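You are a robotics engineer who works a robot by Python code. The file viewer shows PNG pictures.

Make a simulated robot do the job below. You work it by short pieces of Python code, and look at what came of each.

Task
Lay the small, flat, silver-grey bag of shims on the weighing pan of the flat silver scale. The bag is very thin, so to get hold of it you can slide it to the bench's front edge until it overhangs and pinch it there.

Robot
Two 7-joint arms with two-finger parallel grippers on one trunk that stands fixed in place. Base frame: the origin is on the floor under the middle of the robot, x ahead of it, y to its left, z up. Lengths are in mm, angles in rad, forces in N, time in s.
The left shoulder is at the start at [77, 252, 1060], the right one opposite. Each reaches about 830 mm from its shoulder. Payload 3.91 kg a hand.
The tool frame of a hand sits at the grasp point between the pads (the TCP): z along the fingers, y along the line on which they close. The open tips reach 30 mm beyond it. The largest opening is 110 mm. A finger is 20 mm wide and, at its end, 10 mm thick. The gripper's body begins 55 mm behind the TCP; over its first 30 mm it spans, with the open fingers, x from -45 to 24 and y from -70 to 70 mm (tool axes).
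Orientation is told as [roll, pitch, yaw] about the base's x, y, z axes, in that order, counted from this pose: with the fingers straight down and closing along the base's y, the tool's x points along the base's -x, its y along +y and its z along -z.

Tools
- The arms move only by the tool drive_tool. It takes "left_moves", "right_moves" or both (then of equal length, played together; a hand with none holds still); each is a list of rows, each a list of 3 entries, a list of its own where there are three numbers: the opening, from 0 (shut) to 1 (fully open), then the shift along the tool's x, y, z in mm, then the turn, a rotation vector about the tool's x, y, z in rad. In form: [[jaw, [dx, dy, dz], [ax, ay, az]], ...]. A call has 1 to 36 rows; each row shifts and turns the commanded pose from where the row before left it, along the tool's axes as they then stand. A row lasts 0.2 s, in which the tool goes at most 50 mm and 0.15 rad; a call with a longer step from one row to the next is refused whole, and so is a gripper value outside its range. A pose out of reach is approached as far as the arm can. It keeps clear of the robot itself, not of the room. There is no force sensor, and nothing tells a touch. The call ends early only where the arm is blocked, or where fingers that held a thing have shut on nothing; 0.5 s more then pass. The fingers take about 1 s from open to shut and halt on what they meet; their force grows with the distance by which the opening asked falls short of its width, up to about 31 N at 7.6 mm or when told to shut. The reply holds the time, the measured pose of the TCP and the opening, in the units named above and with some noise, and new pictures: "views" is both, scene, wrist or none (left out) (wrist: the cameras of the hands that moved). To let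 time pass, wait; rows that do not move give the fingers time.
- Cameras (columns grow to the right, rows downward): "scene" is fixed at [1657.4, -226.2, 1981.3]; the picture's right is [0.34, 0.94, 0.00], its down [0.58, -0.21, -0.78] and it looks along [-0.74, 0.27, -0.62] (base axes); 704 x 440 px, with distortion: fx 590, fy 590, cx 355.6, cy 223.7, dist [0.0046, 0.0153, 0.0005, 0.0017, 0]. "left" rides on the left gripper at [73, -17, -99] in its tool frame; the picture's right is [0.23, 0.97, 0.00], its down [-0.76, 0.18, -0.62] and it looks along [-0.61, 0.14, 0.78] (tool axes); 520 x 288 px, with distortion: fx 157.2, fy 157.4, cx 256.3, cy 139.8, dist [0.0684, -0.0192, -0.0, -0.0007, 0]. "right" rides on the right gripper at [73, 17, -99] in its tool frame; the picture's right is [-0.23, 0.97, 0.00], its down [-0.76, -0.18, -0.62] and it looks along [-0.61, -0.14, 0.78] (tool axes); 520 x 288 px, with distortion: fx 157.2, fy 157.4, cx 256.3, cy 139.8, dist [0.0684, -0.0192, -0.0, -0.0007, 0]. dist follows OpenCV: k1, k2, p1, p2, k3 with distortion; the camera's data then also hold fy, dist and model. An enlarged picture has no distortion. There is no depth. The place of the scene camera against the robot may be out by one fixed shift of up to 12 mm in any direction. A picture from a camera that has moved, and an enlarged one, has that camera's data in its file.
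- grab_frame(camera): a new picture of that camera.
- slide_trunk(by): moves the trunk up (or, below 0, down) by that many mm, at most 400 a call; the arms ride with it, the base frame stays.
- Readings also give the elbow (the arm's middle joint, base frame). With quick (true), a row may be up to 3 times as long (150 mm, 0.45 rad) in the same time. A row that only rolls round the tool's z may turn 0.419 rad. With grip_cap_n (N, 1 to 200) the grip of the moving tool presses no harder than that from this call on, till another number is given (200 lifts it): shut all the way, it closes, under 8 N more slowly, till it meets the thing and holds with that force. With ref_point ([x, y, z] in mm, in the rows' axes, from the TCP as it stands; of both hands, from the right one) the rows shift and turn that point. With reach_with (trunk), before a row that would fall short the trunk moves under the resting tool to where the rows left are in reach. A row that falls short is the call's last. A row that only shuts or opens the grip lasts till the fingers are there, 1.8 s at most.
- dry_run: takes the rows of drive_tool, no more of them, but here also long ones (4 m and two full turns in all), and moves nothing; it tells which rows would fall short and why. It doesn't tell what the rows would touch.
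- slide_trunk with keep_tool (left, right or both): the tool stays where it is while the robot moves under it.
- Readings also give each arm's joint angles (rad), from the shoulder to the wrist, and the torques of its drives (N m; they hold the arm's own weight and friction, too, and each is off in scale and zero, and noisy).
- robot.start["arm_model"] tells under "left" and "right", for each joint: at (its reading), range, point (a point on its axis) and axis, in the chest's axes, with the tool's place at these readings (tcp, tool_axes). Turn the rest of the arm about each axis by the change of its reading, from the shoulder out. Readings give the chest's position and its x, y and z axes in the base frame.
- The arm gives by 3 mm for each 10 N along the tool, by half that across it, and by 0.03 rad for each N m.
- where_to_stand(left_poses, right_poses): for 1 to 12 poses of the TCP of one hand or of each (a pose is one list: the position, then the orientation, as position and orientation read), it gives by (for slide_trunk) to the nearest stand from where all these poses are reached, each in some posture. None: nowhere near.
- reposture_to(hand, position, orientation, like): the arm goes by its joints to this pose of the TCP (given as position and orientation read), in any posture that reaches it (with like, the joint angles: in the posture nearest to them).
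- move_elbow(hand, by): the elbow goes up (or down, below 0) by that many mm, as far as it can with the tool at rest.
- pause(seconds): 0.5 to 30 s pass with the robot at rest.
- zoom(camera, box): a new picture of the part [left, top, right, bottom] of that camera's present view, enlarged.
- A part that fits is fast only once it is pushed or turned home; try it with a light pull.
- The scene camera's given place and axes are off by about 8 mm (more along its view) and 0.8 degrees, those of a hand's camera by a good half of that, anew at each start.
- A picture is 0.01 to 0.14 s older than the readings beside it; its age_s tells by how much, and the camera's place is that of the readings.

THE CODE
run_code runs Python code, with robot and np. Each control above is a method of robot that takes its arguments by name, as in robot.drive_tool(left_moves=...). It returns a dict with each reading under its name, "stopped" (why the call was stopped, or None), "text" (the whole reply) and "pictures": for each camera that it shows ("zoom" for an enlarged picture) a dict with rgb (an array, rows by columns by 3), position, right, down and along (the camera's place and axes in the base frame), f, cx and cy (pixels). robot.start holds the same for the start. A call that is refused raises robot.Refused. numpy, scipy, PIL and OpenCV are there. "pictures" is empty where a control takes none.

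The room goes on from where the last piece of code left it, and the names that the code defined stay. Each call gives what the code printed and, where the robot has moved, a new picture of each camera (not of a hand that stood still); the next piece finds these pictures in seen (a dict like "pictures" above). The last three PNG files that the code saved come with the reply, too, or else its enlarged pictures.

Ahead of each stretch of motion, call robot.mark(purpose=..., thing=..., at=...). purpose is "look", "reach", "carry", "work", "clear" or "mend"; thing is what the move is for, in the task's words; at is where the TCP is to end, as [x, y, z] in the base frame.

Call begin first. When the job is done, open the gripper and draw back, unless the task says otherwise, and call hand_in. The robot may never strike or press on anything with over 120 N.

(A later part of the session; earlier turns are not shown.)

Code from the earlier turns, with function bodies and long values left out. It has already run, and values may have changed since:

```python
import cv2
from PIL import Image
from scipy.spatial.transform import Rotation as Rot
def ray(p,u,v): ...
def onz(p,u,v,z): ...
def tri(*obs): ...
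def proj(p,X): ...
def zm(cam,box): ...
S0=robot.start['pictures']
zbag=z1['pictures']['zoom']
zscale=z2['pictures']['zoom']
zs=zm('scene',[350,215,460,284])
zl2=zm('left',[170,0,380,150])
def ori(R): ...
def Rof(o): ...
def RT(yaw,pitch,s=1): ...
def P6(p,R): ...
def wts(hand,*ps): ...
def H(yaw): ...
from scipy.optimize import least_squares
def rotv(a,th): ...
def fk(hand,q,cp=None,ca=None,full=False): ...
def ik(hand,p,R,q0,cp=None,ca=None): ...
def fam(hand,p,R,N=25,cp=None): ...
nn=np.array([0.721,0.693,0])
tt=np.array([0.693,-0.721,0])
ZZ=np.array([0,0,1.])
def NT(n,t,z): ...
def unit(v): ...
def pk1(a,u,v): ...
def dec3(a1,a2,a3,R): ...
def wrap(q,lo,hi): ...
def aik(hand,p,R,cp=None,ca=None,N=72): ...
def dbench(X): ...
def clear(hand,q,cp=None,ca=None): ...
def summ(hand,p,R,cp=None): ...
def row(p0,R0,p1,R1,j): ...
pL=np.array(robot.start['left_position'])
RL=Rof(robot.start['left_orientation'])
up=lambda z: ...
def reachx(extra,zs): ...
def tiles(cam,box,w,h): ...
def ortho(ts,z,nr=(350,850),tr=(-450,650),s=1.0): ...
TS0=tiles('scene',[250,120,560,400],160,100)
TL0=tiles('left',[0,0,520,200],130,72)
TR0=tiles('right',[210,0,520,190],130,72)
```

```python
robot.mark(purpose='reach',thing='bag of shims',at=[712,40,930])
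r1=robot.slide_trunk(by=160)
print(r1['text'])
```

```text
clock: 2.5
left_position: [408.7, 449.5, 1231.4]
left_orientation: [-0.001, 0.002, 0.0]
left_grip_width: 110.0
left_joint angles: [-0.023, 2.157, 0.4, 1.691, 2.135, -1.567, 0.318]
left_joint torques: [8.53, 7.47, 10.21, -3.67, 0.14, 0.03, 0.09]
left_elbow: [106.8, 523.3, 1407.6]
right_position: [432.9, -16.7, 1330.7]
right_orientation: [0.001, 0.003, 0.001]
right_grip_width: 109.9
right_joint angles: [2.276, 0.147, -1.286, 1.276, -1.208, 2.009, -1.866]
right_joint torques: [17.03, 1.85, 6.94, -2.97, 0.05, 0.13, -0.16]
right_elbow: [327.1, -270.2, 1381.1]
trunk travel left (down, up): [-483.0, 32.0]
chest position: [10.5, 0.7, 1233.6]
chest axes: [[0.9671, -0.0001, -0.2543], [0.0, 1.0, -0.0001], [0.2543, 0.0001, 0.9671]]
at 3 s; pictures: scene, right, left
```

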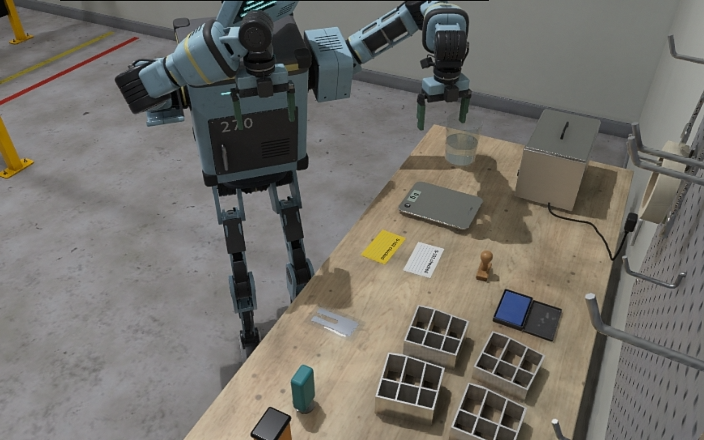

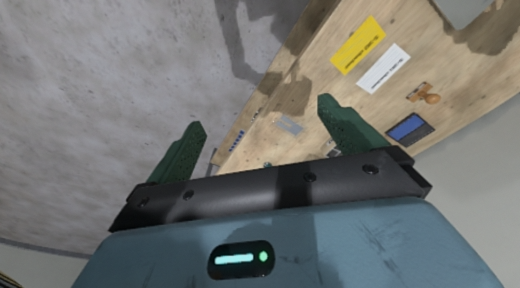

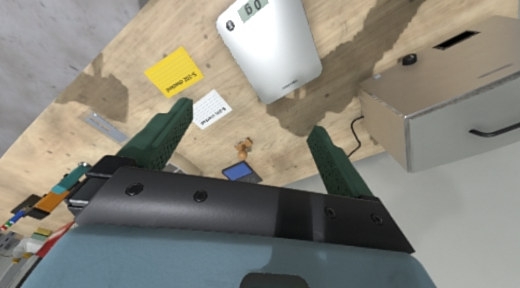

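```python
TL1=tiles('left',[0,0,520,200],130,72)
TR1=tiles('right',[210,0,520,190],130,72)
TS1=tiles('scene',[250,120,560,400],160,100)
CP=np.array(r1['chest position']);CA=np.array(r1['chest axes']).T
print(fk('left',r1['left_joint angles'],full=True)[2][1])
for yaw in (-20,-10,0,15,30):
  for pitch in (35,45,55):
    print('slide',yaw,pitch,summ('left',NT(545,469,905)-25*RT(yaw,pitch)[:,2]+[0,0,7],RT(yaw,pitch)))
for t in (330,400,460):
    for yaw in (0,15,30,44):
      print('pinch',t,yaw,summ('left',NT(390,t,903),RT(yaw,0)))
for yaw in (0,15,30,44,60):
  for pitch in (30,50):
    print('place',yaw,pitch,summ('left',np.array([410,500,960])-(50 if pitch==30 else 95)*H(40),RT(yaw,pitch)))
zg=zm('scene',[410,90,510,180])
zf=zm('left',[90,80,230,180])
```

```text
[  29.842  252.698 1228.489]
slide -20 35 [ 1.76  0.17 -2.15  1.1   0.51 -0.44  0.01] e[ 360.  285. 1190.] m0.42 c135 n34
slide -20 45 [ 1.37  0.17 -1.21  0.99  0.66 -0.83 -1.02] e[ 333.  281. 1090.] m0.57 c164 n34
slide -20 55 [ 1.6   0.1  -1.61  0.79  1.17 -0.81 -1.07] e[ 355.  255. 1153.] m0.50 c188 n34
slide -10 35 [ 1.77  0.11 -2.17  1.09  0.55 -0.62  0.13] e[ 362.  264. 1191.] m0.40 c135 n34
slide -10 45 [ 1.38  0.12 -1.25  0.98  0.52 -0.92 -0.75] e[ 335.  266. 1092.] m0.53 c164 n34
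slide -10 55 [ 1.57  0.06 -1.54  0.78  0.98 -0.91 -0.84] e[ 353.  242. 1146.] m0.46 c188 n34
slide 0 35 [ 1.76  0.03 -2.17  1.03  0.62 -0.78  0.19] e[ 361.  238. 1188.] m0.40 c135 n33
slide 0 45 [ 1.54  0.08 -1.59  0.92  0.63 -0.94 -0.38] e[ 350.  249. 1133.] m0.48 c164 n33
slide 0 55 [ 1.58 -0.   -1.55  0.72  0.9  -0.98 -0.64] e[ 352.  222. 1146.] m0.40 c188 n33
slide 15 35 [ 1.48 -0.04 -1.59  0.83  0.31 -1.1  -0.03] e[ 341.  209. 1115.] m0.36 c139 n31
slide 15 45 [ 1.53 -0.07 -1.58  0.73  0.58 -1.08 -0.21] e[ 346.  199. 1133.] m0.33 c164 n31
slide 15 55 [ 1.59 -0.16 -1.59  0.5   0.88 -1.05 -0.44] e[ 345.  171. 1152.] m0.24 c188 n31
slide 30 35 
slide 30 45 
slide 30 55 
pinch 330 0 [ 0.46  0.1  -0.86  1.6  -1.28 -0.87 -0.11] e[115. 263. 905.] m0.50 c159 n29
pinch 330 15 [ 0.58  0.03 -1.    1.47 -1.27 -1.25 -0.05] e[151. 236. 917.] m0.43 c153 n33
pinch 330 30 [ 0.79 -0.05 -1.22  1.26 -1.09 -1.67  0.06] e[206. 209. 948.] m0.34 c139 n27
pinch 330 44 [ 0.83 -0.21 -1.16  1.01 -1.09 -1.83  0.12] e[214. 157. 967.] m0.18 c173 n14
pinch 400 0 [ 0.68 -0.01 -0.99  1.32 -1.23 -0.95  0.  ] e[180. 225. 931.] m0.39 c141 n31
pinch 400 15 [ 0.94 -0.06 -1.36  1.13 -0.93 -1.44  0.17] e[244. 202. 977.] m0.34 c130 n30
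pinch 400 30 [ 1.1  -0.25 -1.57  0.83 -0.62 -1.7   0.33] e[ 265.  143. 1018.] m0.16 c160 n23
pinch 400 44 
pinch 460 0 [ 1.24 -0.09 -1.79  1.   -0.58 -1.28  0.44] e[ 299.  192. 1040.] m0.31 c124 n29
pinch 460 15 [ 1.12 -0.29 -1.56  0.69 -0.7  -1.37  0.37] e[ 266.  129. 1028.] m0.11 c163 n21
pinch 460 30 
pinch 460 44 
place 0 30 [-0.22  0.47  0.59  2.26  0.81 -0.92 -1.7 ] e[-82. 417. 960.] m0.25 c115 n52 || [ 1.89  1.85 -2.27  2.26 -0.2  -0.46  0.  ] e[ -39.  579. 1204.] m0.25 c155 n20
place 0 50 [ 0.32 -0.04  0.82  2.4   0.45 -1.88 -2.16] e[ 72. 262. 897.] m0.12 c111 n45 || [ 2.3   1.98 -2.41  2.4   0.72 -0.86 -0.86] e[ -62.  566. 1157.] m0.12 c206 n22
place 15 30 [ 0.31 -0.23  0.88  2.34  0.43 -1.35 -2.19] e[ 68. 201. 901.] m0.17 c111 n40 || [ 1.75  1.73 -2.2   2.34 -0.23 -0.87  0.23] e[   1.  585. 1213.] m0.17 c155 n16
place 15 50 [ 0.55 -0.32  0.94  2.45  0.04 -1.83 -2.32] e[140. 171. 924.] m0.06 c133 n37 || [ 2.16  1.82 -2.37  2.45  0.47 -1.02 -0.33] e[ -23.  580. 1188.] m0.06 c205 n17
place 30 30 [ 0.23 -0.23  0.69  2.38  0.08 -1.18 -1.83] e[ 44. 194. 900.] m0.14 c121 n33 || [-0.38  1.6  -0.09  2.38 -0.12 -1.26  0.41] e[  59.  585. 1217.] m0.14 c155 n13
place 30 50 [ 0.47 -0.35  0.79  2.47 -0.15 -1.69 -2.03] e[118. 158. 920.] m0.04 c145 n31 || [ 1.7   1.64 -1.97  2.47  0.4  -1.23  0.11] e[  33.  587. 1216.] m0.04 c205 n14
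place 44 30 [ 0.2  -0.22  0.52  2.36 -0.3  -1.15 -1.47] e[ 38. 196. 899.] m0.15 c123 n30 || [-0.96  1.83  0.46  2.36  0.09 -1.55  0.67] e[ 131.  571. 1237.] m0.15 c155 n11
place 44 50 [ 0.38 -0.29  0.6   2.46 -0.35 -1.65 -1.68] e[ 94. 173. 910.] m0.05 c146 n29 || [-1.    1.64  0.73  2.46  0.47 -1.45  0.39] e[  77.  583. 1220.] m0.05 c206 n12
place 60 30 [ 0.22 -0.12  0.33  2.29 -0.69 -1.31 -1.05] e[ 45. 223. 896.] m0.23 c116 n30 || [-0.88  2.19  0.32  2.29  0.5  -1.66  1.1 ] e[ 225.  517. 1288.] m0.23 c155 n8
place 60 50 [ 0.39 -0.28  0.49  2.41 -0.61 -1.66 -1.38] e[ 98. 173. 911.] m0.11 c144 n28 || [-0.94  1.83  0.65  2.41  0.65 -1.58  0.73] e[ 134.  570. 1244.] m0.11 c206 n10
at 3 s; pictures: 268_zoom.png, 269_zoom.png, 270_zoom.png
```

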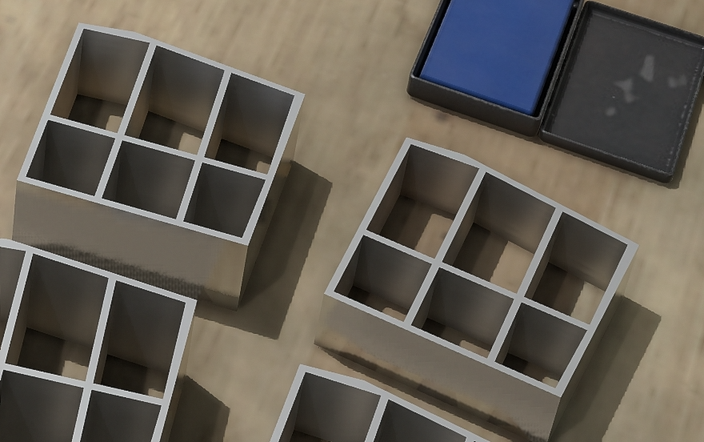

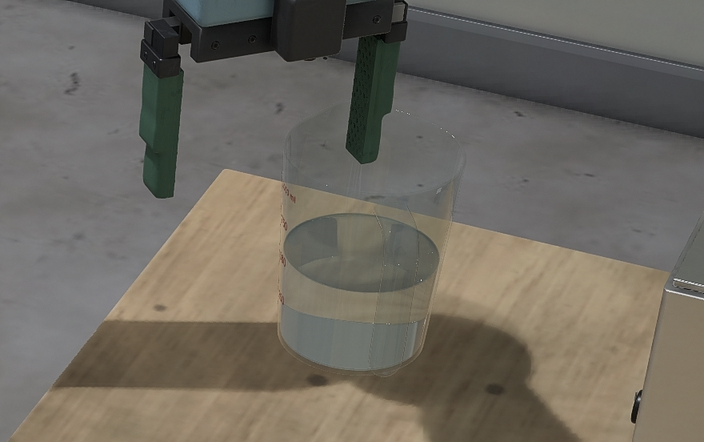

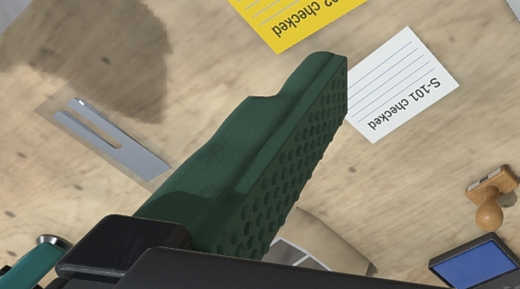

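```python
q0=np.array(r1['left_joint angles'])
Rs=RT(5,45)
TIP=np.array([0,-10,30.])   # outer tip edge of the lower finger, shut
pc=NT(555,468,905)-Rs@TIP
pa=pc+np.array([-45,15,115])
print(pc,pa)
sol=[s for s in aik('left',pa,Rs,N=36) if s[0][5]<0]
for q,e,m in sol:
    path=[fk('left',q0+(q-q0)*u,full=True) for u in np.linspace(0,1,21)]
    P=np.array([a[0] for a in path]);d=unit(P[-1]-P[0]);dev=np.linalg.norm(np.cross(P-P[0],d),axis=1).max()
    print(q.round(2),e.round(),round(m,2),'dev %.0f zmin %.0f len %.0f'%(dev,P[:,2].min(),np.linalg.norm(np.diff(P,axis=0),axis=1).sum()))
q=min(sol,key=lambda s:abs(s[0][2]+1.1))[0]
for u in np.linspace(0,1,11):
    P,R,pts,_=fk('left',q0+(q-q0)*u,full=True);print(round(u,1),P.round(),R[:,2].round(2),'elbow',pts[3].round(),'wrist',pts[5].round())
print('glass',onz(zg,350,330,900),[ (z,onz(zg,375,150,z).round()) for z in (1030,1050,1070)])
```

```text
[710.391  45.954 933.284] [ 665.391   60.954 1048.284]
[ 1.06 -0.34 -0.19  1.32 -0.39 -1.43 -1.23] [ 276.  137. 1034.] 0.06 dev 338 zmin 878 len 1039
[ 1.09 -0.24 -0.33  1.32 -0.27 -1.47 -1.13] [ 287.  165. 1034.] 0.16 dev 333 zmin 880 len 1029
[ 1.13 -0.14 -0.46  1.32 -0.14 -1.49 -1.02] [ 298.  192. 1039.] 0.26 dev 328 zmin 884 len 1019
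[ 1.18 -0.05 -0.6   1.32 -0.01 -1.5  -0.91] [ 310.  218. 1050.] 0.35 dev 321 zmin 889 len 1007
[ 1.25  0.03 -0.74  1.32  0.11 -1.49 -0.8 ] [ 321.  241. 1064.] 0.43 dev 315 zmin 895 len 996
[ 1.32  0.1  -0.88  1.32  0.24 -1.48 -0.69] [ 331.  262. 1084.] 0.5 dev 309 zmin 900 len 984
[ 1.41  0.16 -1.04  1.32  0.36 -1.44 -0.58] [ 340.  279. 1107.] 0.56 dev 303 zmin 906 len 972
[ 1.5   0.2  -1.19  1.32  0.48 -1.4  -0.48] [ 347.  292. 1132.] 0.6 dev 297 zmin 910 len 960
[ 1.6   0.23 -1.36  1.32  0.6  -1.34 -0.38] [ 353.  300. 1160.] 0.63 dev 290 zmin 913 len 949
[ 1.71  0.24 -1.52  1.32  0.71 -1.27 -0.29] [ 358.  304. 1190.] 0.65 dev 284 zmin 914 len 938
[ 1.81  0.24 -1.69  1.32  0.82 -1.2  -0.21] [ 360.  303. 1220.] 0.64 dev 280 zmin 915 len 927
[ 1.92  0.22 -1.85  1.32  0.92 -1.11 -0.13] [ 360.  297. 1249.] 0.62 dev 275 zmin 915 len 919
[ 2.01  0.18 -2.01  1.32  1.02 -1.02 -0.06] [ 359.  287. 1277.] 0.55 dev 270 zmin 913 len 913
[ 2.1   0.13 -2.17  1.32  1.12 -0.92  0.01] [ 355.  272. 1303.] 0.4 dev 267 zmin 910 len 911
[ 2.18  0.07 -2.32  1.32  1.22 -0.82  0.06] [ 350.  254. 1325.] 0.25 dev 265 zmin 906 len 917
[ 2.25 -0.01 -2.46  1.32  1.32 -0.72  0.11] [ 342.  232. 1345.] 0.1 dev 261 zmin 902 len 931
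0.0 [ 409.  451. 1231.] [-0.  0. -1.] elbow [ 110.  523. 1407.] wrist [ 410.  451. 1421.]
0.1 [ 399.  531. 1199.] [ 0.08 -0.01 -1.  ] elbow [  77.  558. 1356.] wrist [ 383.  533. 1388.]
0.2 [ 391.  584. 1144.] [ 0.14 -0.03 -0.99] elbow [  59.  579. 1293.] wrist [ 365.  589. 1332.]
0.3 [ 396.  604. 1076.] [ 0.16 -0.05 -0.99] elbow [  60.  585. 1227.] wrist [ 366.  613. 1263.]
0.4 [ 418.  591. 1007.] [ 0.17 -0.07 -0.98] elbow [  80.  577. 1164.] wrist [ 386.  604. 1193.]
0.5 [457. 547. 949.] [ 0.18 -0.07 -0.98] elbow [ 116.  554. 1111.] wrist [ 423.  562. 1136.]
0.6 [508. 478. 914.] [ 0.2  -0.06 -0.98] elbow [ 163.  517. 1073.] wrist [ 470.  490. 1099.]
0.7 [563. 389. 906.] [ 0.26 -0.03 -0.96] elbow [ 216.  469. 1054.] wrist [ 514.  395. 1089.]
0.8 [614. 286. 928.] [ 0.37  0.01 -0.93] elbow [ 267.  411. 1055.] wrist [ 544.  284. 1104.]
0.9 [651. 176. 977.] [ 0.52  0.05 -0.85] elbow [ 310.  347. 1073.] wrist [ 552.  166. 1139.]
1.0 [ 665.   61. 1048.] [ 0.7   0.06 -0.71] elbow [ 340.  279. 1107.] wrist [ 532.   49. 1183.]
glass [152.539 700.395 900.   ] [(1030, array([ 135.,  713., 1030.])), (1050, array([ 167.,  693., 1050.])), (1070, array([ 199.,  673., 1070.]))]
at 3 s; pictures: none, as the robot has not moved
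```

```python
res=[]
for x in (560,620,680):
 for y in (150,250,350):
  for z in (1100,1160,1220):
   for yaw,pitch in ((0,45),(-25,45),(0,70)):
    p=np.array([x,y,z*1.]);R=RT(yaw,pitch)
    for q,e,m in aik('left',p,R,N=14):
        if m<0.15 or q[5]>0 or q[1]>1.2: continue
        P=np.array([fk('left',q0+(q-q0)*u)[0] for u in np.linspace(0,1,9)]);d=unit(P[-1]-P[0]);dev=np.linalg.norm(np.cross(P-P[0],d),axis=1).max()
        L=np.linalg.norm(np.diff(P,axis=0),axis=1).sum()+np.linalg.norm(p-pc)
        res.append((max(dev/200,(z-P[:,2].min())/50),L,dev,P[:,2].min(),p,yaw,pitch,q.round(2),e.round()))
res.sort(key=lambda r:r[0])
for r in res[:14]: print(np.round(r[:4],1),*r[4:])
```

```text
[   0.7  787.7  134.8 1085.2] [ 560.  350. 1100.] -25 45 [ 1.17  1.11 -0.71  1.84  1.25 -1.11 -1.42] [ 175.  542. 1145.]
[   0.7  787.5  135.6 1078.5] [ 560.  350. 1100.] -25 45 [ 0.91  0.8  -0.2   1.84  1.04 -1.44 -1.58] [ 197.  487. 1059.]
[   0.7  806.7  121.  1125.2] [ 560.  350. 1160.] -25 45 [ 1.42  1.13 -0.84  1.82  1.36 -1.18 -1.4 ] [ 186.  545. 1182.]
[   0.7  810.4  145.9 1071.4] [ 560.  350. 1100.] -25 45 [ 0.89  0.46  0.1   1.84  0.78 -1.74 -1.81] [ 230.  402. 1006.]
[   0.8  823.4  155.8 1061.1] [ 560.  250. 1100.] -25 45 [ 1.45  1.   -1.07  1.94  1.1  -1.09 -1.09] [ 223.  518. 1167.]
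[   0.8  828.7  158.6 1061.7] [ 560.  350. 1100.] 0 45 [ 0.95  0.79 -0.34  1.96  0.69 -1.54 -1.06] [ 207.  482. 1061.]
[   0.8  838.3  160.4 1068.6] [ 560.  350. 1100.] 0 45 [ 1.3   1.08 -0.9   1.96  0.88 -1.27 -0.79] [ 192.  536. 1156.]
[   0.8  803.3  122.2 1119.7] [ 560.  350. 1160.] -25 45 [ 1.09  0.84 -0.27  1.82  1.12 -1.52 -1.52] [ 218.  495. 1097.]
[   0.8  856.   162.3 1069.5] [ 620.  350. 1100.] -25 45 [ 1.09  0.72 -0.33  1.58  1.01 -1.39 -1.68] [ 239.  464. 1076.]
[   0.8  855.4  162.3 1071.7] [ 620.  350. 1100.] -25 45 [ 1.35  0.97 -0.85  1.58  1.27 -1.09 -1.53] [ 222.  515. 1151.]
[   0.8  870.9  167.8 1060.5] [ 560.  350. 1100.] 0 70 [ 1.57  0.94 -1.06  1.65  1.23 -1.6  -0.95] [ 244.  506. 1187.]
[   0.9  876.5  170.9 1065. ] [ 620.  350. 1100.] -25 45 [ 1.04  0.41  0.03  1.58  0.72 -1.64 -1.89] [ 265.  388. 1033.]
[   0.9  879.9  172.4 1057.6] [ 620.  350. 1100.] -25 45 [ 1.91  1.07 -1.67  1.58  1.53 -0.76 -1.47] [ 215.  530. 1241.]
[   0.9  872.   178.9 1072.3] [ 560.  350. 1100.] 0 45 [ 1.05 -0.25  0.52  1.96 -0.23 -1.83 -2.17] [ 280.  185. 1018.]
at 3 s; pictures: none, as the robot has not moved
```

```python
p=np.array([580,300,1110.]);R=RT(-15,45)
q,e,m=min([s for s in aik('left',p,R) if s[0][5]<0 and s[0][1]<1.3],key=lambda s:abs(s[0][2]+0.6))
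print(q,e,m)
PP=[fk('left',q0+(q-q0)*u,full=True) for u in np.linspace(0,1,9)]
for P,R_,pts,_ in PP: print(P.round(),pts[3].round(),pts[5].round())
assert min(a[0][2] for a in PP)>1050
robot.mark(purpose='reach',thing='bag of shims',at=[710,46,933])
r2=robot.reposture_to(hand='left',position=p.tolist(),orientation=ori(R).tolist(),like=q.tolist())
print(r2['text'])
```

```text
[ 1.185  0.884 -0.649  1.871  0.942 -1.327 -1.143] [ 224.123  498.602 1112.661] 0.6422549987092416
[ 409.  451. 1231.] [ 110.  523. 1407.] [ 410.  451. 1421.]
[ 398.  506. 1209.] [  77.  552. 1369.] [ 381.  506. 1399.]
[ 395.  540. 1176.] [  58.  573. 1321.] [ 362.  541. 1363.]
[ 403.  551. 1137.] [  53.  583. 1269.] [ 356.  556. 1321.]
[ 426.  540. 1101.] [  65.  585. 1219.] [ 365.  548. 1281.]
[ 460.  506. 1076.] [  91.  577. 1174.] [ 384.  520. 1249.]
[ 503.  453. 1067.] [ 129.  559. 1139.] [ 410.  472. 1232.]
[ 545.  383. 1078.] [ 175.  533. 1118.] [ 435.  409. 1230.]
[ 580.  300. 1110.] [ 224.  499. 1113.] [ 450.  335. 1244.]
clock: 6.1
left_position: [579.8, 300.0, 1109.7]
left_orientation: [0.783, 0.002, -1.831]
left_grip_width: 110.0
left_joint angles: [1.307, 0.963, -0.838, 1.869, 0.997, -1.232, -1.073]
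left_joint torques: [11.76, 2.98, 11.82, 0.35, -0.43, 0.62, 0.04]
left_elbow: [219.9, 512.7, 1143.4]
right_position: [431.0, -17.9, 1332.3]
right_orientation: [0.003, 0.0, 0.0]
right_grip_width: 109.9
right_joint angles: [2.278, 0.147, -1.285, 1.276, -1.208, 2.011, -1.864]
right_joint torques: [16.36, 2.55, 6.53, -2.93, -0.06, -0.02, -0.15]
right_elbow: [328.3, -273.8, 1383.9]
trunk travel left (down, up): [-483.0, 32.0]
chest position: [9.4, -0.5, 1234.0]
chest axes: [[0.9673, -0.0001, -0.2537], [0.0001, 1.0, 0.0], [0.2537, 0.0, 0.9673]]
at 6 s; pictures: scene, left
```

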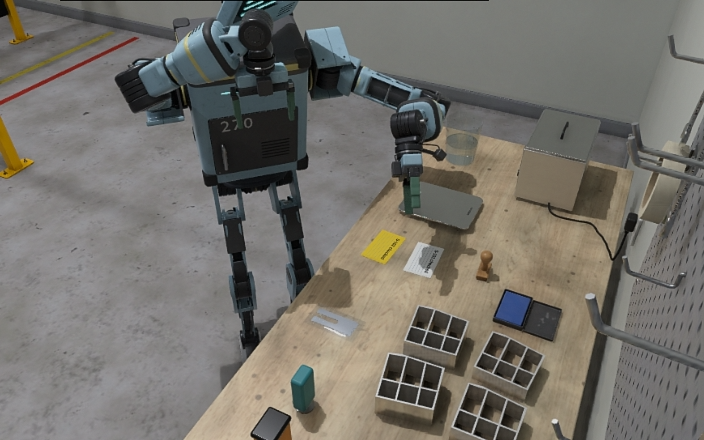

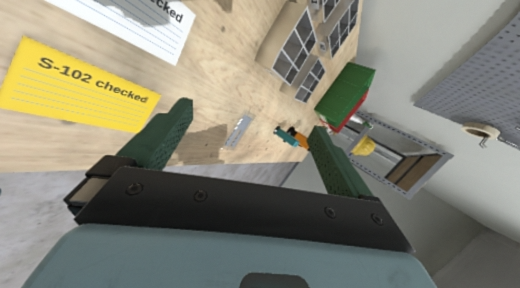

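```python
TL2=tiles('left',[0,0,340,190],130,72)
from scipy.interpolate import PchipInterpolator
cur=dict(p=p.copy(),R=R.copy(),j=1.0)
def plan(way,v=40,w=0.12,nmin=2,ease=0.25):
    """way: list of (p,R,jaw); a smooth path through them, eased at both ends"""
    W=[(cur['p'],cur['R'],cur['j'])]+[(np.array(a,float),b,c) for a,b,c in way]
    R0=W[0][1];Y=np.array([np.r_[a,Rot.from_matrix(R0.T@b).as_rotvec(),c] for a,b,c in W])
    D=np.diff(Y,axis=0);seg=np.maximum.reduce([np.linalg.norm(D[:,:3],axis=1)/v,np.linalg.norm(D[:,3:6],axis=1)/w,np.abs(D[:,6])/0.2])+1e-6
    s=np.r_[0,np.cumsum(seg)];f=PchipInterpolator(s/s[-1],Y)
    g=np.linspace(0,1,401);vel=np.minimum(1,np.minimum(g,1-g)/ease+0.15);G=np.r_[0,np.cumsum((vel[1:]+vel[:-1])/2)];G/=G[-1]
    N=max(nmin,int(np.ceil(s[-1]*1.15)))
    while True:
        Z=f(np.interp(np.linspace(0,1,N+1),g,G))
        ps=[(z[:3],R0@Rot.from_rotvec(z[3:6]).as_matrix(),float(np.clip(z[6],0,1))) for z in Z]
        rows=[row(ps[i][0],ps[i][1],*ps[i+1]) for i in range(N)]
        if max(np.linalg.norm(r[1]) for r in rows)<49 and max(np.linalg.norm(r[2]) for r in rows)<0.147: return rows,ps
        N+=1
LOG=[]
def state(r):
    global CP,CA
    CP=np.array(r['chest position']);CA=np.array(r['chest axes']).T
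    P=np.array(r['left_position']);Rm=Rof(r['left_orientation']);LOG.append(r)
    print('stopped',r['stopped'],'t',r['clock'],'TCP',P,'n,t %.1f %.1f'%(P@nn,P@tt),'err',(P-cur['p']).round(1),'rot err',Rot.from_matrix(cur['R'].T@Rm).as_rotvec().round(3),'grip',r['left_grip_width'])
    print(' q',r['left_joint angles'],'tau',r['left_joint torques'],'elbow',r['left_elbow'],'chest',CP)
def go(way,dry=False,cap=None,**k):
    rows,ps=plan(way,**k)
    d=robot.dry_run(left_moves=rows)
    if dry or 'would fall short: row' in d['text']:
        print(len(rows),'rows; dry:',d['text']);return None
    kw={} if cap is None else dict(grip_cap_n=cap)
    r=robot.drive_tool(left_moves=rows,**kw)
    cur.update(p=ps[-1][0],R=ps[-1][1],j=ps[-1][2]);print(len(rows),'rows');state(r);return r
robot.mark(purpose='reach',thing='bag of shims',at=pc.tolist())
r3=go([(pc+[-25,45,75],RT(1,45),0),(pc+[0,0,25],Rs,0)])
```

```text
10 rows
stopped None t 8.5 TCP [709.5  46.3 958.3] n,t 543.6 458.3 err [-0.9  0.3  0. ] rot err [0.003 0.003 0.001] grip 0.1
 q [1.388, 0.005, -1.11, 0.878, 0.316, -1.114, -0.586] tau [16.61, -1.06, 7.26, 2.19, -0.54, 0.38, 0.05] elbow [336.3, 227.4, 1098.1] chest [   9.4   -0.5 1234. ]
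at 8 s; pictures: scene, left, 279_zoom.png, 280_zoom.png, 281_zoom.png
```

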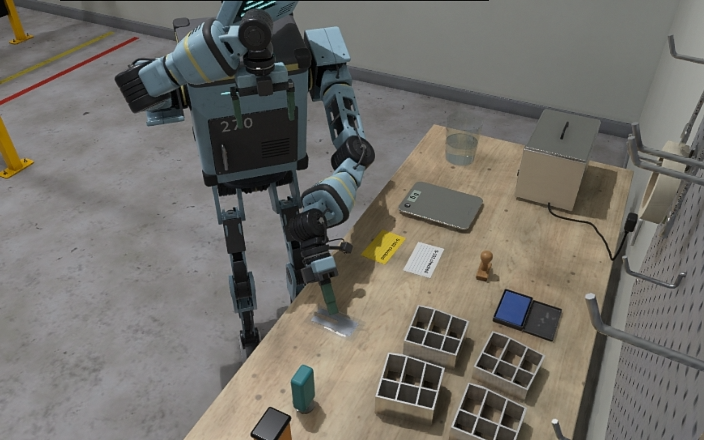

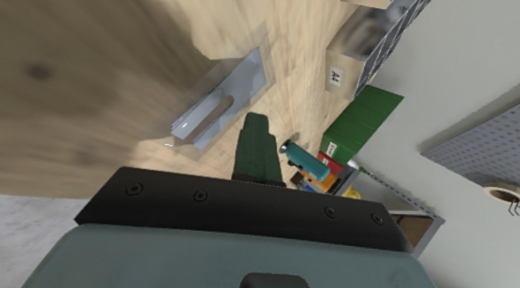

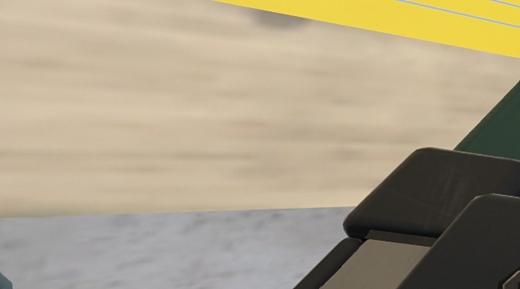

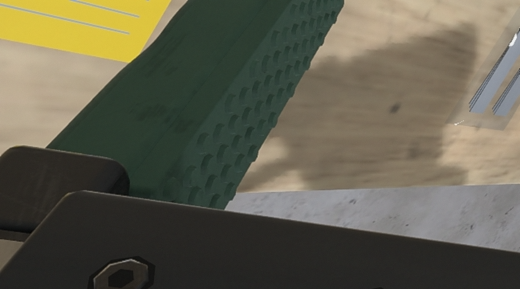

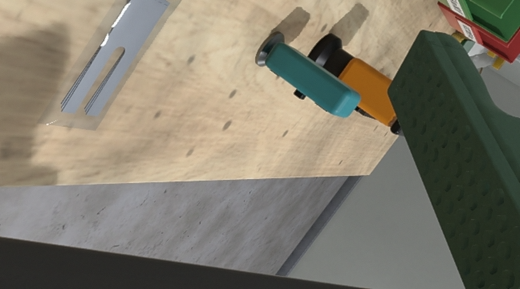

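```python
TL3=tiles('left',[0,0,340,200],130,72)
zl4=zm('left',[140,10,300,170])
zl5=zm('left',[212,95,302,145])
zs4=zm('scene',[280,270,390,345])
def mark_img(p,pts,col=(255,0,0)):
    im=np.ascontiguousarray(p['rgb']).copy()
    for X in pts:
        u,v=proj(p,X);cv2.drawMarker(im,(int(round(u)),int(round(v))),col,cv2.MARKER_CROSS,9,1)
    return im
def tips(r,w=0):
    P=np.array(r['left_position']);R=Rof(r['left_orientation'])
    return [P+R@[x,y,30] for x in (-10,10) for y in (-10-w/2,-w/2,w/2,10+w/2)]
Image.fromarray(np.vstack([mark_img(zl4,tips(r3)),mark_img(zl5,tips(r3))])).resize((1040,1156),Image.LANCZOS).save('a.png')
Image.fromarray(mark_img(zs4,tips(r3))).save('b.png')
Image.fromarray(np.vstack([ortho(t,901,(400,740),(50,650),0.6) for t in (TL2,TL3)])).save('c.png')
```

```text
at 8 s; pictures: a.png, b.png, c.png
```

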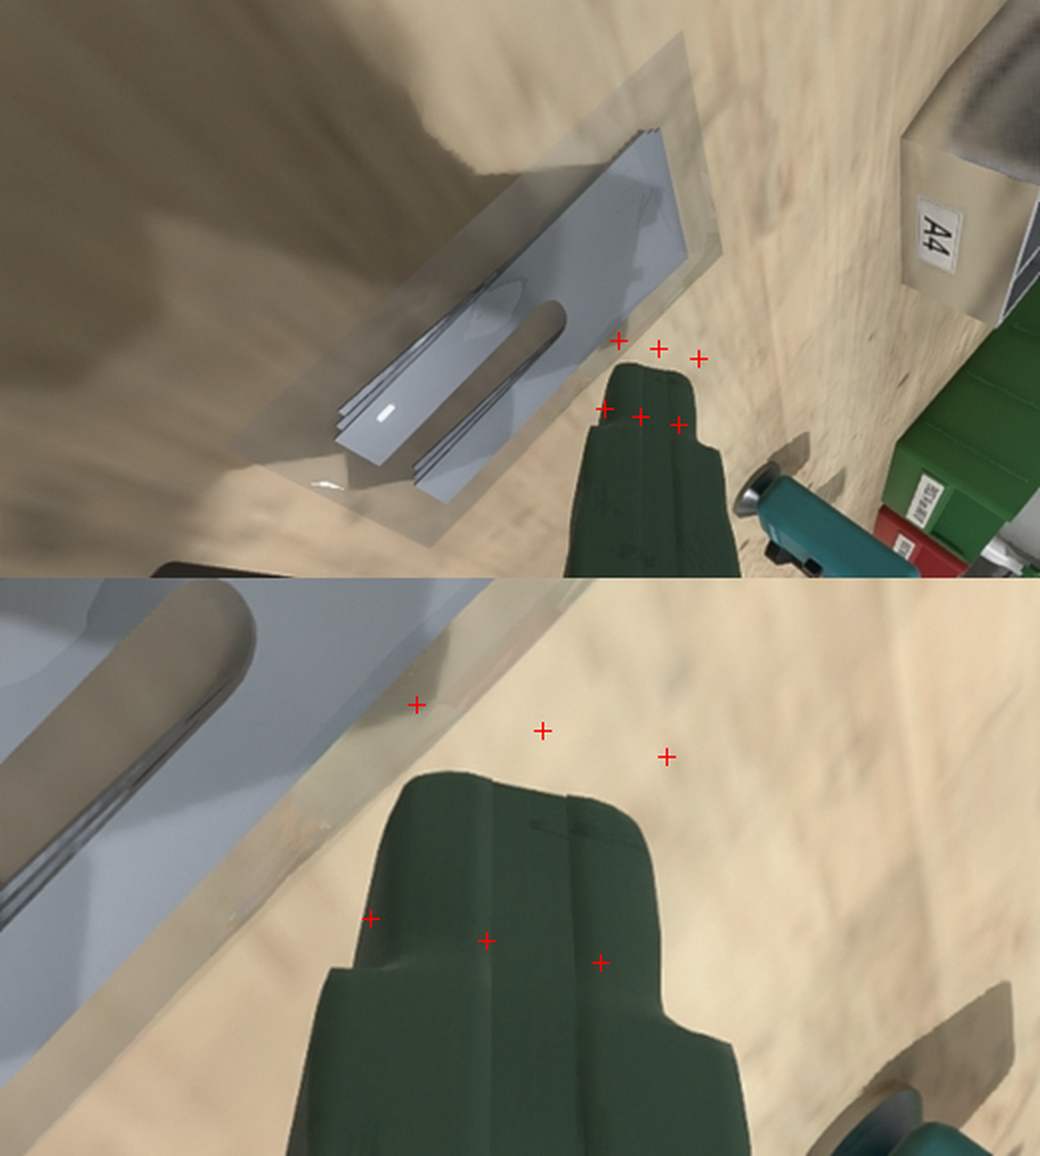

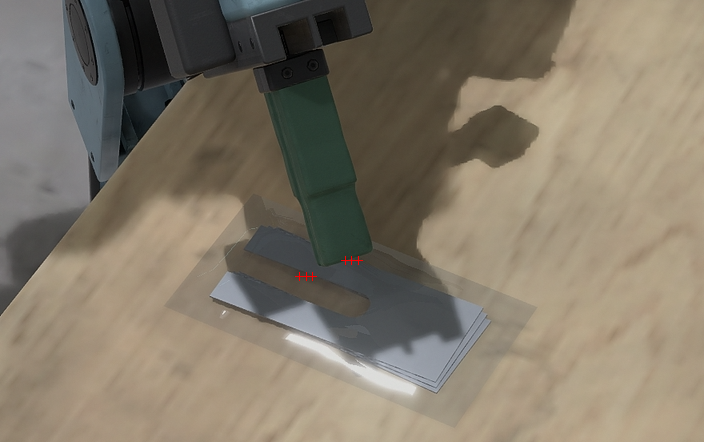

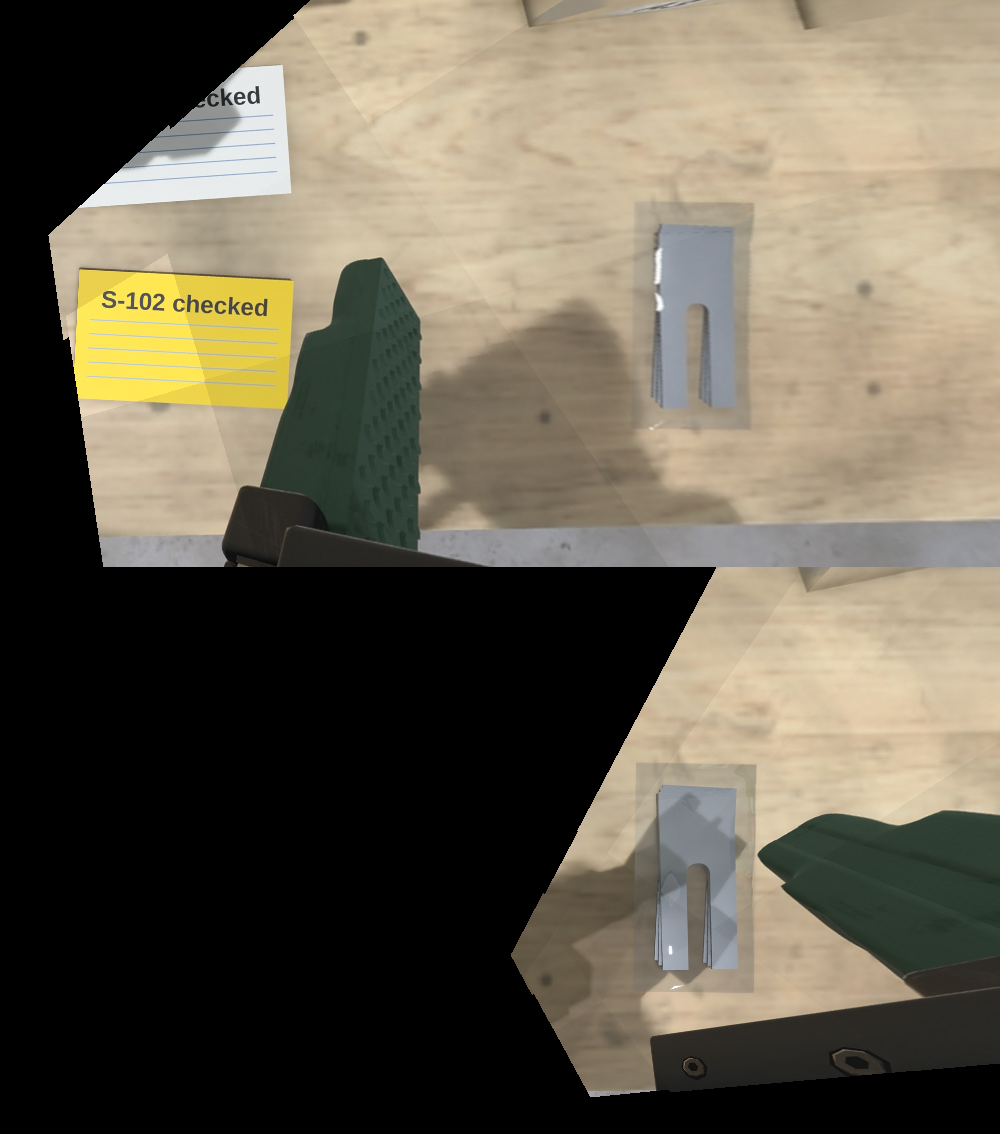

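```python
NR=(400,850);TRg=(-350,700);SC=0.8
def hp(img):
    g=np.log(img.astype(np.float32).mean(2)+5);return np.clip(cv2.GaussianBlur(g,(0,0),1.5)-cv2.GaussianBlur(g,(0,0),6),-0.12,0.12)
def woodmask(img):
    f=img.astype(np.float32)+1;rg=f[...,0]/f[...,1];gb=f[...,1]/f[...,2]
    return (rg>1.03)&(rg<1.3)&(gb>1.08)&(gb<1.5)&(f[...,0]>60)
views={'S':('scene',TS1),'L0':('left',TL0),'L1':('left',TL1),'L2':('left',TL2),'L3':('left',TL3),'R0':('right',TR0),'R1':('right',TR1)}
Oref=ortho(TS1,901,NR,TRg,SC);Href=hp(Oref);Mref=woodmask(Oref)
def o2X(c,r): return NT(NR[1]-r*SC,TRg[0]+c*SC,901)
def match(ts,h=22,sr=16):
    O=ortho(ts,901,NR,TRg,SC);Hh=hp(O);M=woodmask(O);out={}
    for r in range(50,Href.shape[0]-70,24):
        for c in range(50,Href.shape[1]-80,24):
            if Mref[r-h-4:r+h+5,c-h-4:c+h+5].mean()<0.995: continue
            r2,c2=r+11,c+16
            if M[r2-h-6:r2+h+7,c2-h-6:c2+h+7].mean()<0.995: continue
            m=cv2.matchTemplate(Hh[r2-h-sr:r2+h+sr+1,c2-h-sr:c2+h+sr+1],Href[r-h:r+h+1,c-h:c+h+1],cv2.TM_CCOEFF_NORMED)
            _,mx,_,(x,y)=cv2.minMaxLoc(m)
            if mx<0.7 or min(x,y)<1 or x>m.shape[1]-2 or y>m.shape[0]-2: continue
            dx=0.5*(m[y,x-1]-m[y,x+1])/(m[y,x-1]-2*mx+m[y,x+1]);dy=0.5*(m[y-1,x]-m[y+1,x])/(m[y-1,x]-2*mx+m[y+1,x])
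            out[(c,r)]=o2X(c2+x-sr+dx,r2+y-sr+dy)
    return out
MT={k:match(v[1]) for k,v in views.items() if k!='S'}
print({k:len(v) for k,v in MT.items()})
def camA(p): return np.c_[p['right'],p['down'],p['along']]
def corr(p,c):
    A=camA(p);A2=A@Rot.from_rotvec(c[3:]).as_matrix();q=dict(p);q.update(position=p['position']+A@c[:3],right=A2[:,0],down=A2[:,1],along=A2[:,2]);return q
def remapX(p,c,X,z):
    A=camA(p);d=(np.atleast_2d(X)-p['position'])@np.linalg.inv(A).T;q=corr(p,c);d=d@camA(q).T
    return q['position']+d*((z-q['position'][2])/d[:,2])[:,None]
def solve():
    keys=list(MT)
    def unpack(x): return {'scene':x[0:6],'left':x[6:12],'right':x[12:18]},x[18],{k:x[19+6*i:25+6*i] for i,k in enumerate(keys)}
    def f(x):
        cc,z,pv=unpack(x);out=[]
        for k in keys:
            if not MT[k]: continue
            Xs=remapX(TS1[0],cc['scene'],[o2X(*a) for a in MT[k]],z);Xv=remapX(views[k][1][0],cc[views[k][0]]+pv[k],list(MT[k].values()),z)
            e=((Xs-Xv)[:,:2]/0.6).ravel();out.append(np.sign(e)*np.sqrt(2*np.log1p(e*e/2)))
        out+=[cc['scene']/([10]*3+[.012]*3),cc['left']/([4]*3+[.007]*3),cc['right']/([4]*3+[.007]*3)]+[pv[k]/([.5]*3+[.0015]*3) for k in keys]
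        return np.concatenate(out)
    x0=np.zeros(19+6*len(keys));x0[18]=901;x0[0]=-15
    s=least_squares(f,x0,x_scale=np.r_[np.tile([1]*3+[.002]*3,3),1,np.tile([1]*3+[.002]*3,len(keys))])
    sd=np.sqrt(np.diag(np.linalg.inv(s.jac.T@s.jac)));cc,z,pv=unpack(s.x)
    print('z',z,'+-',sd[18],'median res',np.median(np.abs(s.fun))*0.6);print(cc);print(sd[:18]);return cc,z,pv
CC,ZB,PV=solve();print(PV)
```

```text
{'L0': 98, 'L1': 266, 'L2': 188, 'L3': 31, 'R0': 99, 'R1': 252}
z 900.409824063345 +- 2.2325767055863874 median res 0.1393374093613872
{'scene': array([13.819, -2.528,  6.215, -0.004, -0.017, -0.017]), 'left': array([ 0.208, -5.005, -0.525,  0.001,  0.007, -0.001]), 'right': array([-1.717,  3.239, -4.125,  0.009,  0.002, -0.001])}
[2.    2.439 2.476 0.    0.001 0.001 1.153 1.07  2.067 0.001 0.001 0.001
 0.961 0.883 2.48  0.001 0.001 0.002]
{'L0': array([-0.524,  0.317, -0.76 , -0.   ,  0.   , -0.   ]), 'L1': array([ 0.479, -0.506,  0.933,  0.001, -0.   ,  0.   ]), 'L2': array([-0.16 , -0.49 , -0.194,  0.   , -0.   , -0.001]), 'L3': array([ 0.208,  0.6  ,  0.013, -0.001,  0.   ,  0.001]), 'R0': array([ 0.482, -0.219,  0.159,  0.001,  0.001, -0.   ]), 'R1': array([-0.509,  0.269, -0.223, -0.   , -0.001,  0.   ])}
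at 8 s; pictures: none, as the robot has not moved
```

```python
cs=lambda p:corr(p,CC['scene']);cl=lambda p,k=None:corr(p,CC['left']+(PV[k] if k else 0))
zs5=zm('scene',[310,290,360,322])
Image.fromarray(mark_img(cl(zl5),tips(r3))).resize((1040,578),Image.LANCZOS).save('a.png')
Image.fromarray(mark_img(cs(zs5),tips(r3))).save('b.png')
L4=cl(zl4,'L3');Sb=cs(zbag)
for nm,a,b in [('far left',(682,31),(522,231)),('far right',(722,254),(446,340)),('near right',(430,547),(180,229)),('near left',(222,446),(263,126)),('shim near right',(447,503),(223,219)),('shim near left in',(379,465),(253,176))]:
    X,e=tri((L4,a[0]/2-.25,a[1]/2-.25),(Sb,*b));print(nm,X,e,X@nn,X@tt)
L2=cl(zl2,'L0');Sc=cs(zscale)
for nm,a,b in [('T',(146,66),(148,217)),('disp',(187,61),(190,202)),('disp2',(165,22),(146,191))]:
    X,e=tri((L2,*a),(Sc,*b));print(nm,X,e,X@nn,X@tt)
for p_,u,v in [(zbag,217,0),(zbag,0,274),(zscale,0,157),(zscale,88,39),(zs,0,93)]:
    X=onz(cs(p_),u,v,ZB);print('edge',X@nn,X@tt)
Image.fromarray(np.hstack([ortho([f_(t) for t in ts],922,(480,760),(-200,50),0.6) for ts,f_ in ((TS1,cs),(TL0,lambda p:cl(p,'L0')),(TL1,lambda p:cl(p,'L1')))])).save('c.png')
```

```text
far left [749.203 124.342 900.231] [0.1, 0.1] 626.3445744539775 429.5471029215099
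far right [797.823  72.214 900.505] [0.0, 0.0] 625.2752373415979 500.8249255244894
near right [699.346 -20.667 900.153] [0.2, 0.2] 489.90615586157145 499.5480689442046
near left [649.806  31.624 899.955] [0.5, 0.5] 490.4255250295205 427.51514901958126
shim near right [701.634  -1.457 902.526] [0.4, 0.4] 504.8685462603189 487.2824091754929
shim near left in [680.824  18.511 902.253] [0.1, 0.1] 503.7026854844935 458.46444536987667
T [366.168 388.692 920.798] [0.0, 0.0] 533.3703234354416 -26.492684986081166
disp [357.818 416.023 918.985] [1.3, 1.3] 546.2904497731662 -51.98509018178811
disp2 [340.22  398.164 918.312] [0.2, 0.2] 521.2265847622934 -51.30388202664433
edge 429.2914607623341 366.2117365460974
edge 433.7430233492032 559.0770939288024
edge 424.7178254427202 -65.28719510726316
edge 418.91841367782104 -200.3316547975265
edge 424.48299825212035 134.32705681936812
at 8 s; pictures: a.png, b.png, c.png
```

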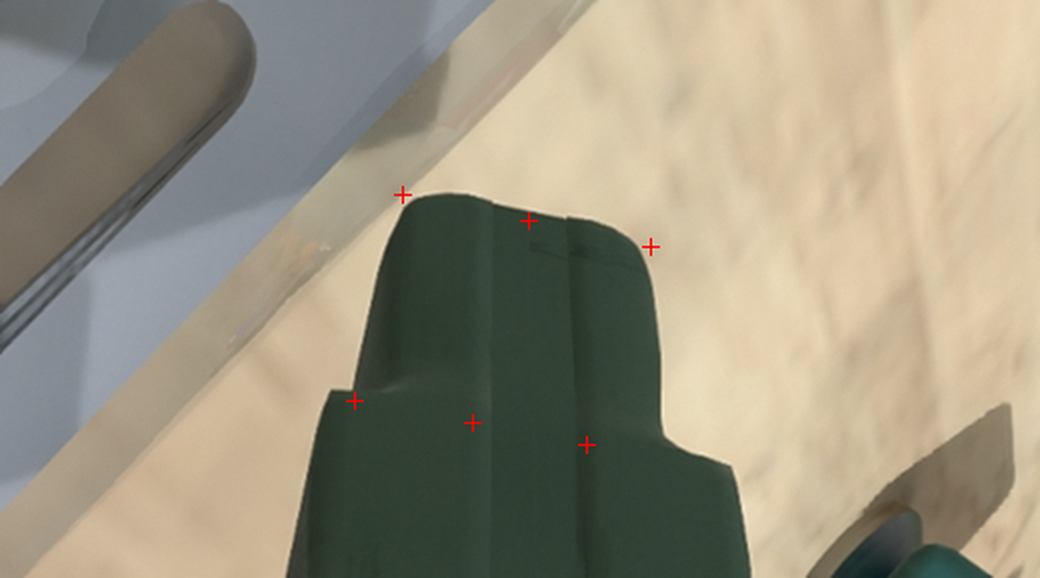

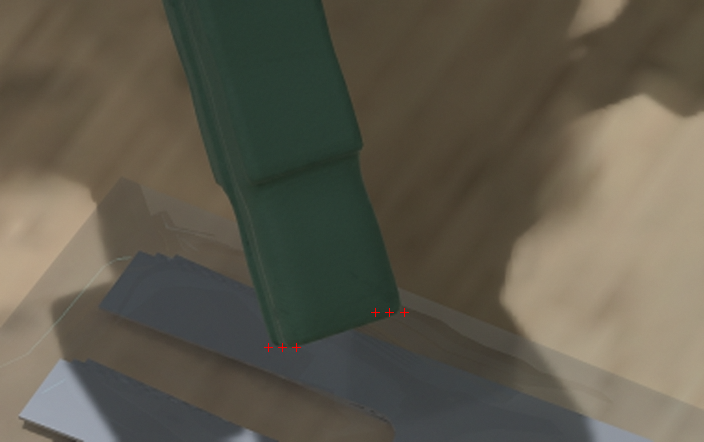

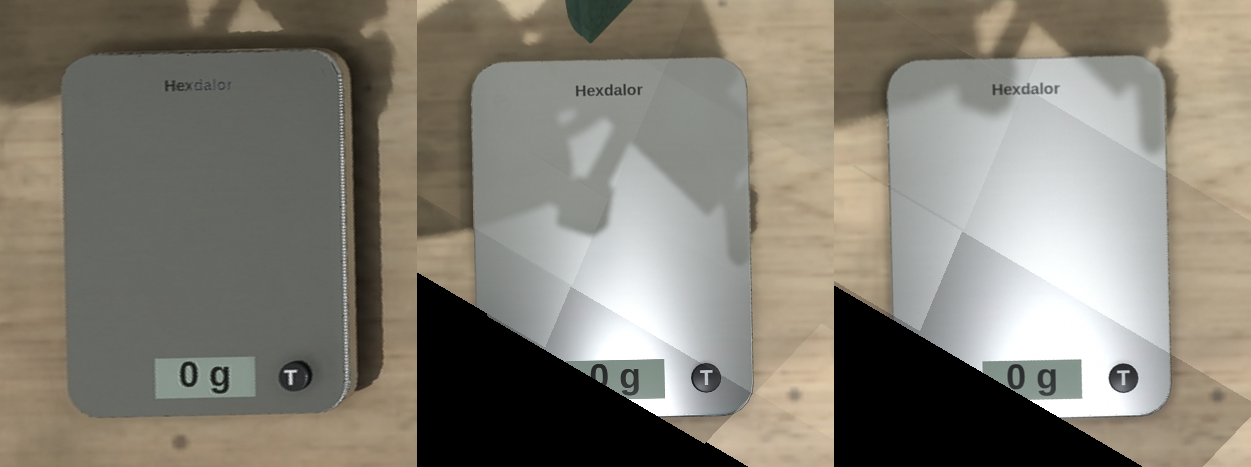

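```python
pc=NT(562,464.5,900.5)-Rs@TIP
robot.mark(purpose='reach',thing='bag of shims',at=pc.tolist())
r4=go([(pc,Rs,0)],v=6)
def force(r,rb):
    P,R,pts,axs=fk('left',r['left_joint angles'],full=True);X=P+R@TIP
    J=np.array([np.cross(a,X-p_)/1000 for a,p_ in zip(axs,pts)])
    dt=np.array(r['left_joint torques'])-np.array(rb['left_joint torques']);w=np.array([1,1,1,2,5,5,5.])
    print('dtau',dt,'F on tool',-np.linalg.lstsq(J*w[:,None],dt*w,rcond=None)[0])
force(r4,r3)
zl6=zm('left',[200,70,320,160]);zs6=zm('scene',[295,290,375,340])
```

```text
6 rows
stopped None t 10.0 TCP [713.8  51.9 933.5] n,t 550.6 457.2 err [ 0.8 -1.4  4.7] rot err [-0.013  0.     0.002] grip 0.1
 q [1.358, -0.003, -1.117, 0.819, 0.288, -1.033, -0.576] tau [10.29, -0.34, 3.97, -0.18, 0.67, -0.27, 0.09] elbow [329.8, 221.4, 1094.1] chest [   8.    -0.5 1233.6]
dtau [-6.32  0.72 -3.29 -2.37  1.21 -0.65  0.04] F on tool [-0.724  0.735 10.45 ]
at 10 s; pictures: scene, left, 303_zoom.png, 304_zoom.png
```

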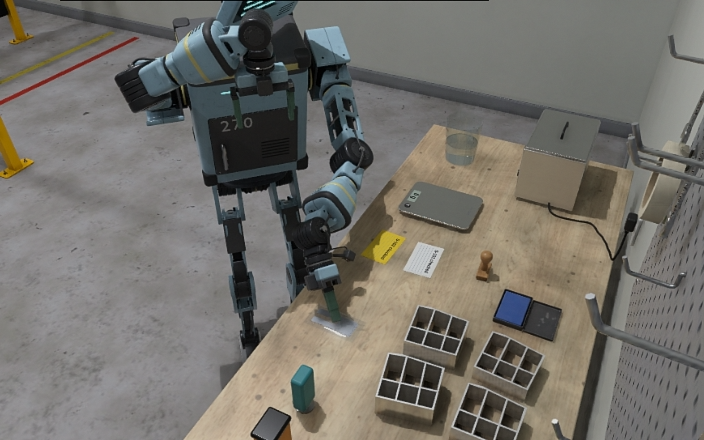

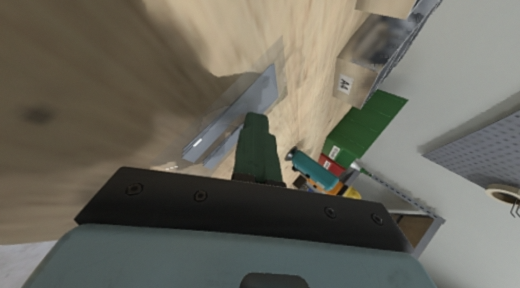

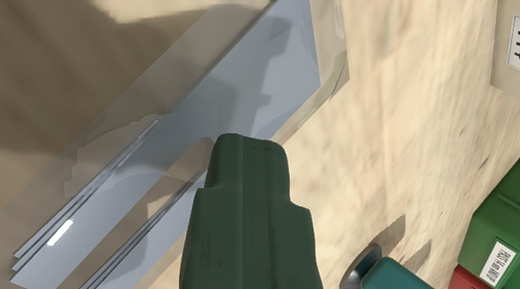

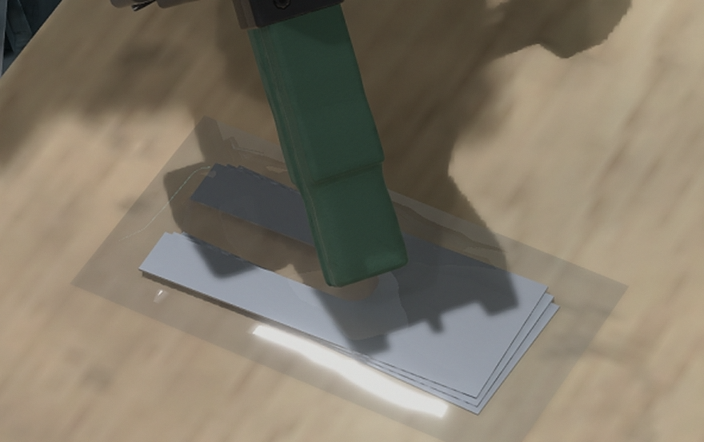

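```python
pe=pc+NT(451-558,335-464.4,1.0)
robot.mark(purpose='work',thing='bag of shims',at=pe.tolist())
r5=go([(pc+0.4*(pe-pc)+[0,0,0.6],Rs,0)],v=12)
force(r5,r3)
def lookbag(r,z=901,nr=(360,640),tr=(240,540),s=0.5):
    u,v=proj(cs(S0['scene']),NT(np.mean(nr),np.mean(tr),z))
    a=[cs(t) for t in tiles('scene',[u-90,v-65,u+90,v+65],112,70)];b=[cl(t) for t in tiles('left',[60,0,380,200],130,72)]
    ims=[]
    for ts in (a,b):
        im=ortho(ts,z,nr,tr,s)
        for n_ in range(int(np.ceil(nr[0]/50)*50),nr[1],50):
            for t_ in range(int(np.ceil(tr[0]/50)*50),tr[1],50):
                cv2.drawMarker(im,(int((t_-tr[0])/s),int((nr[1]-n_)/s)),(255,0,0),cv2.MARKER_CROSS,5,1)
        ims.append(im)
    Image.fromarray(np.hstack(ims)).save('o.png');return a,b
_=lookbag(r5)
```

```text
7 rows
stopped None t 11.7 TCP [647.8  59.6 934. ] n,t 508.4 406.0 err [ 1.5 -1.4  4.2] rot err [-0.015 -0.001  0.001] grip 0.1
 q [1.25, 0.18, -1.157, 1.278, 0.239, -1.258, -0.449] tau [11.12, -0.88, 6.2, 0.29, 0.83, -0.22, 0.09] elbow [317.1, 284.4, 1057.7] chest [   9.4   -0.1 1233.3]
dtau [-5.49  0.18 -1.06 -1.9   1.37 -0.6   0.04] F on tool [1.23  0.342 8.329]
at 12 s; pictures: scene, left, o.png
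```

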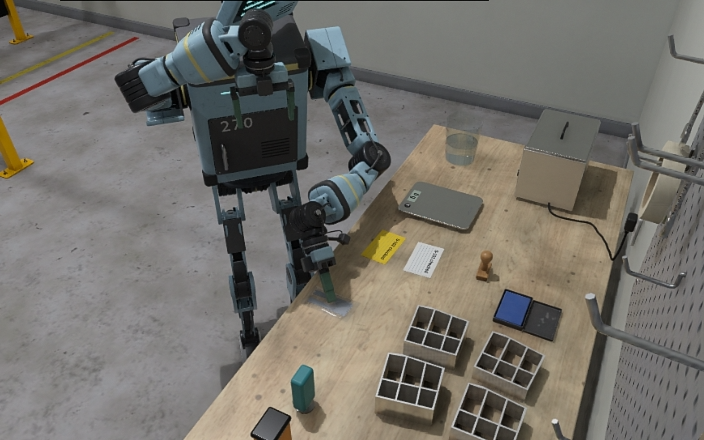

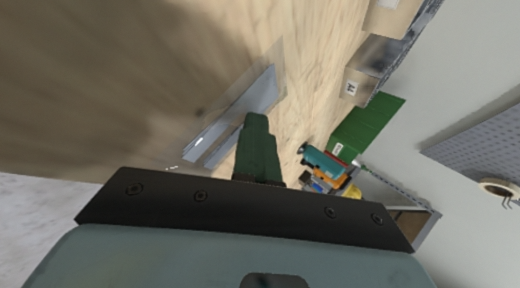

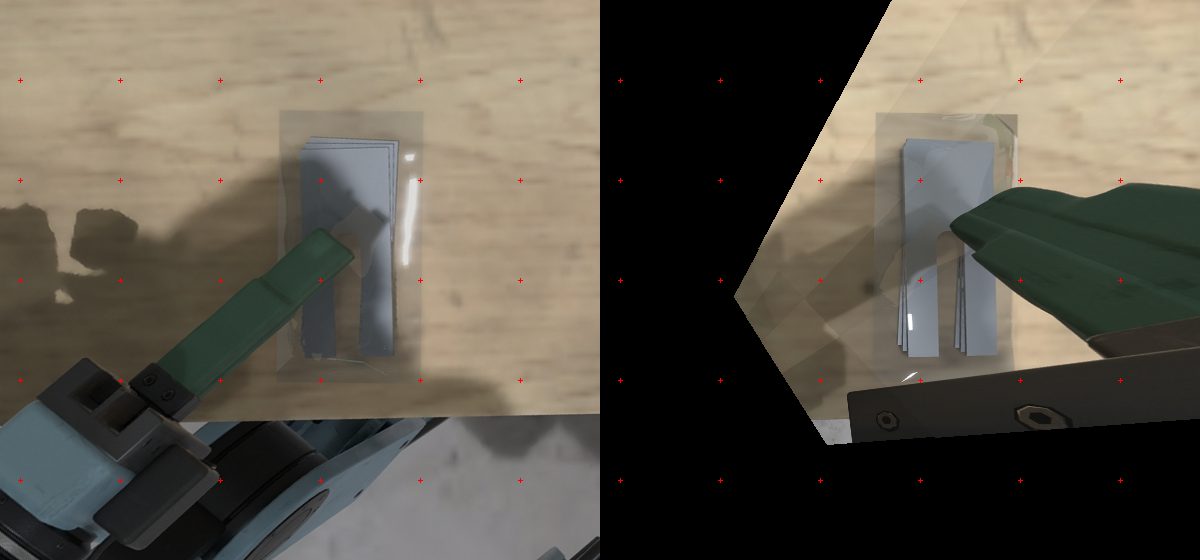

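```python
r6=go([(pe,Rs,0)],v=15)
force(r6,r3)
A6,B6=lookbag(r6,900.4,(340,580),(190,460),0.45)
```

```text
8 rows
stopped None t 13.7 TCP [548.4  72.6 933.2] n,t 445.7 327.7 err [2.2 0.1 3.4] rot err [-0.013  0.    -0.   ] grip 0.1
 q [1.112, 0.339, -1.18, 1.738, 0.161, -1.504, -0.333] tau [9.66, 0.02, 6.53, 1.36, 0.68, -0.22, 0.13] elbow [278.1, 338.2, 1025.5] chest [   9.7   -0.1 1233.3]
dtau [-6.95  1.08 -0.73 -0.83  1.22 -0.6   0.08] F on tool [ 3.267 -0.566  6.43 ]
at 14 s; pictures: scene, left, o.png
```

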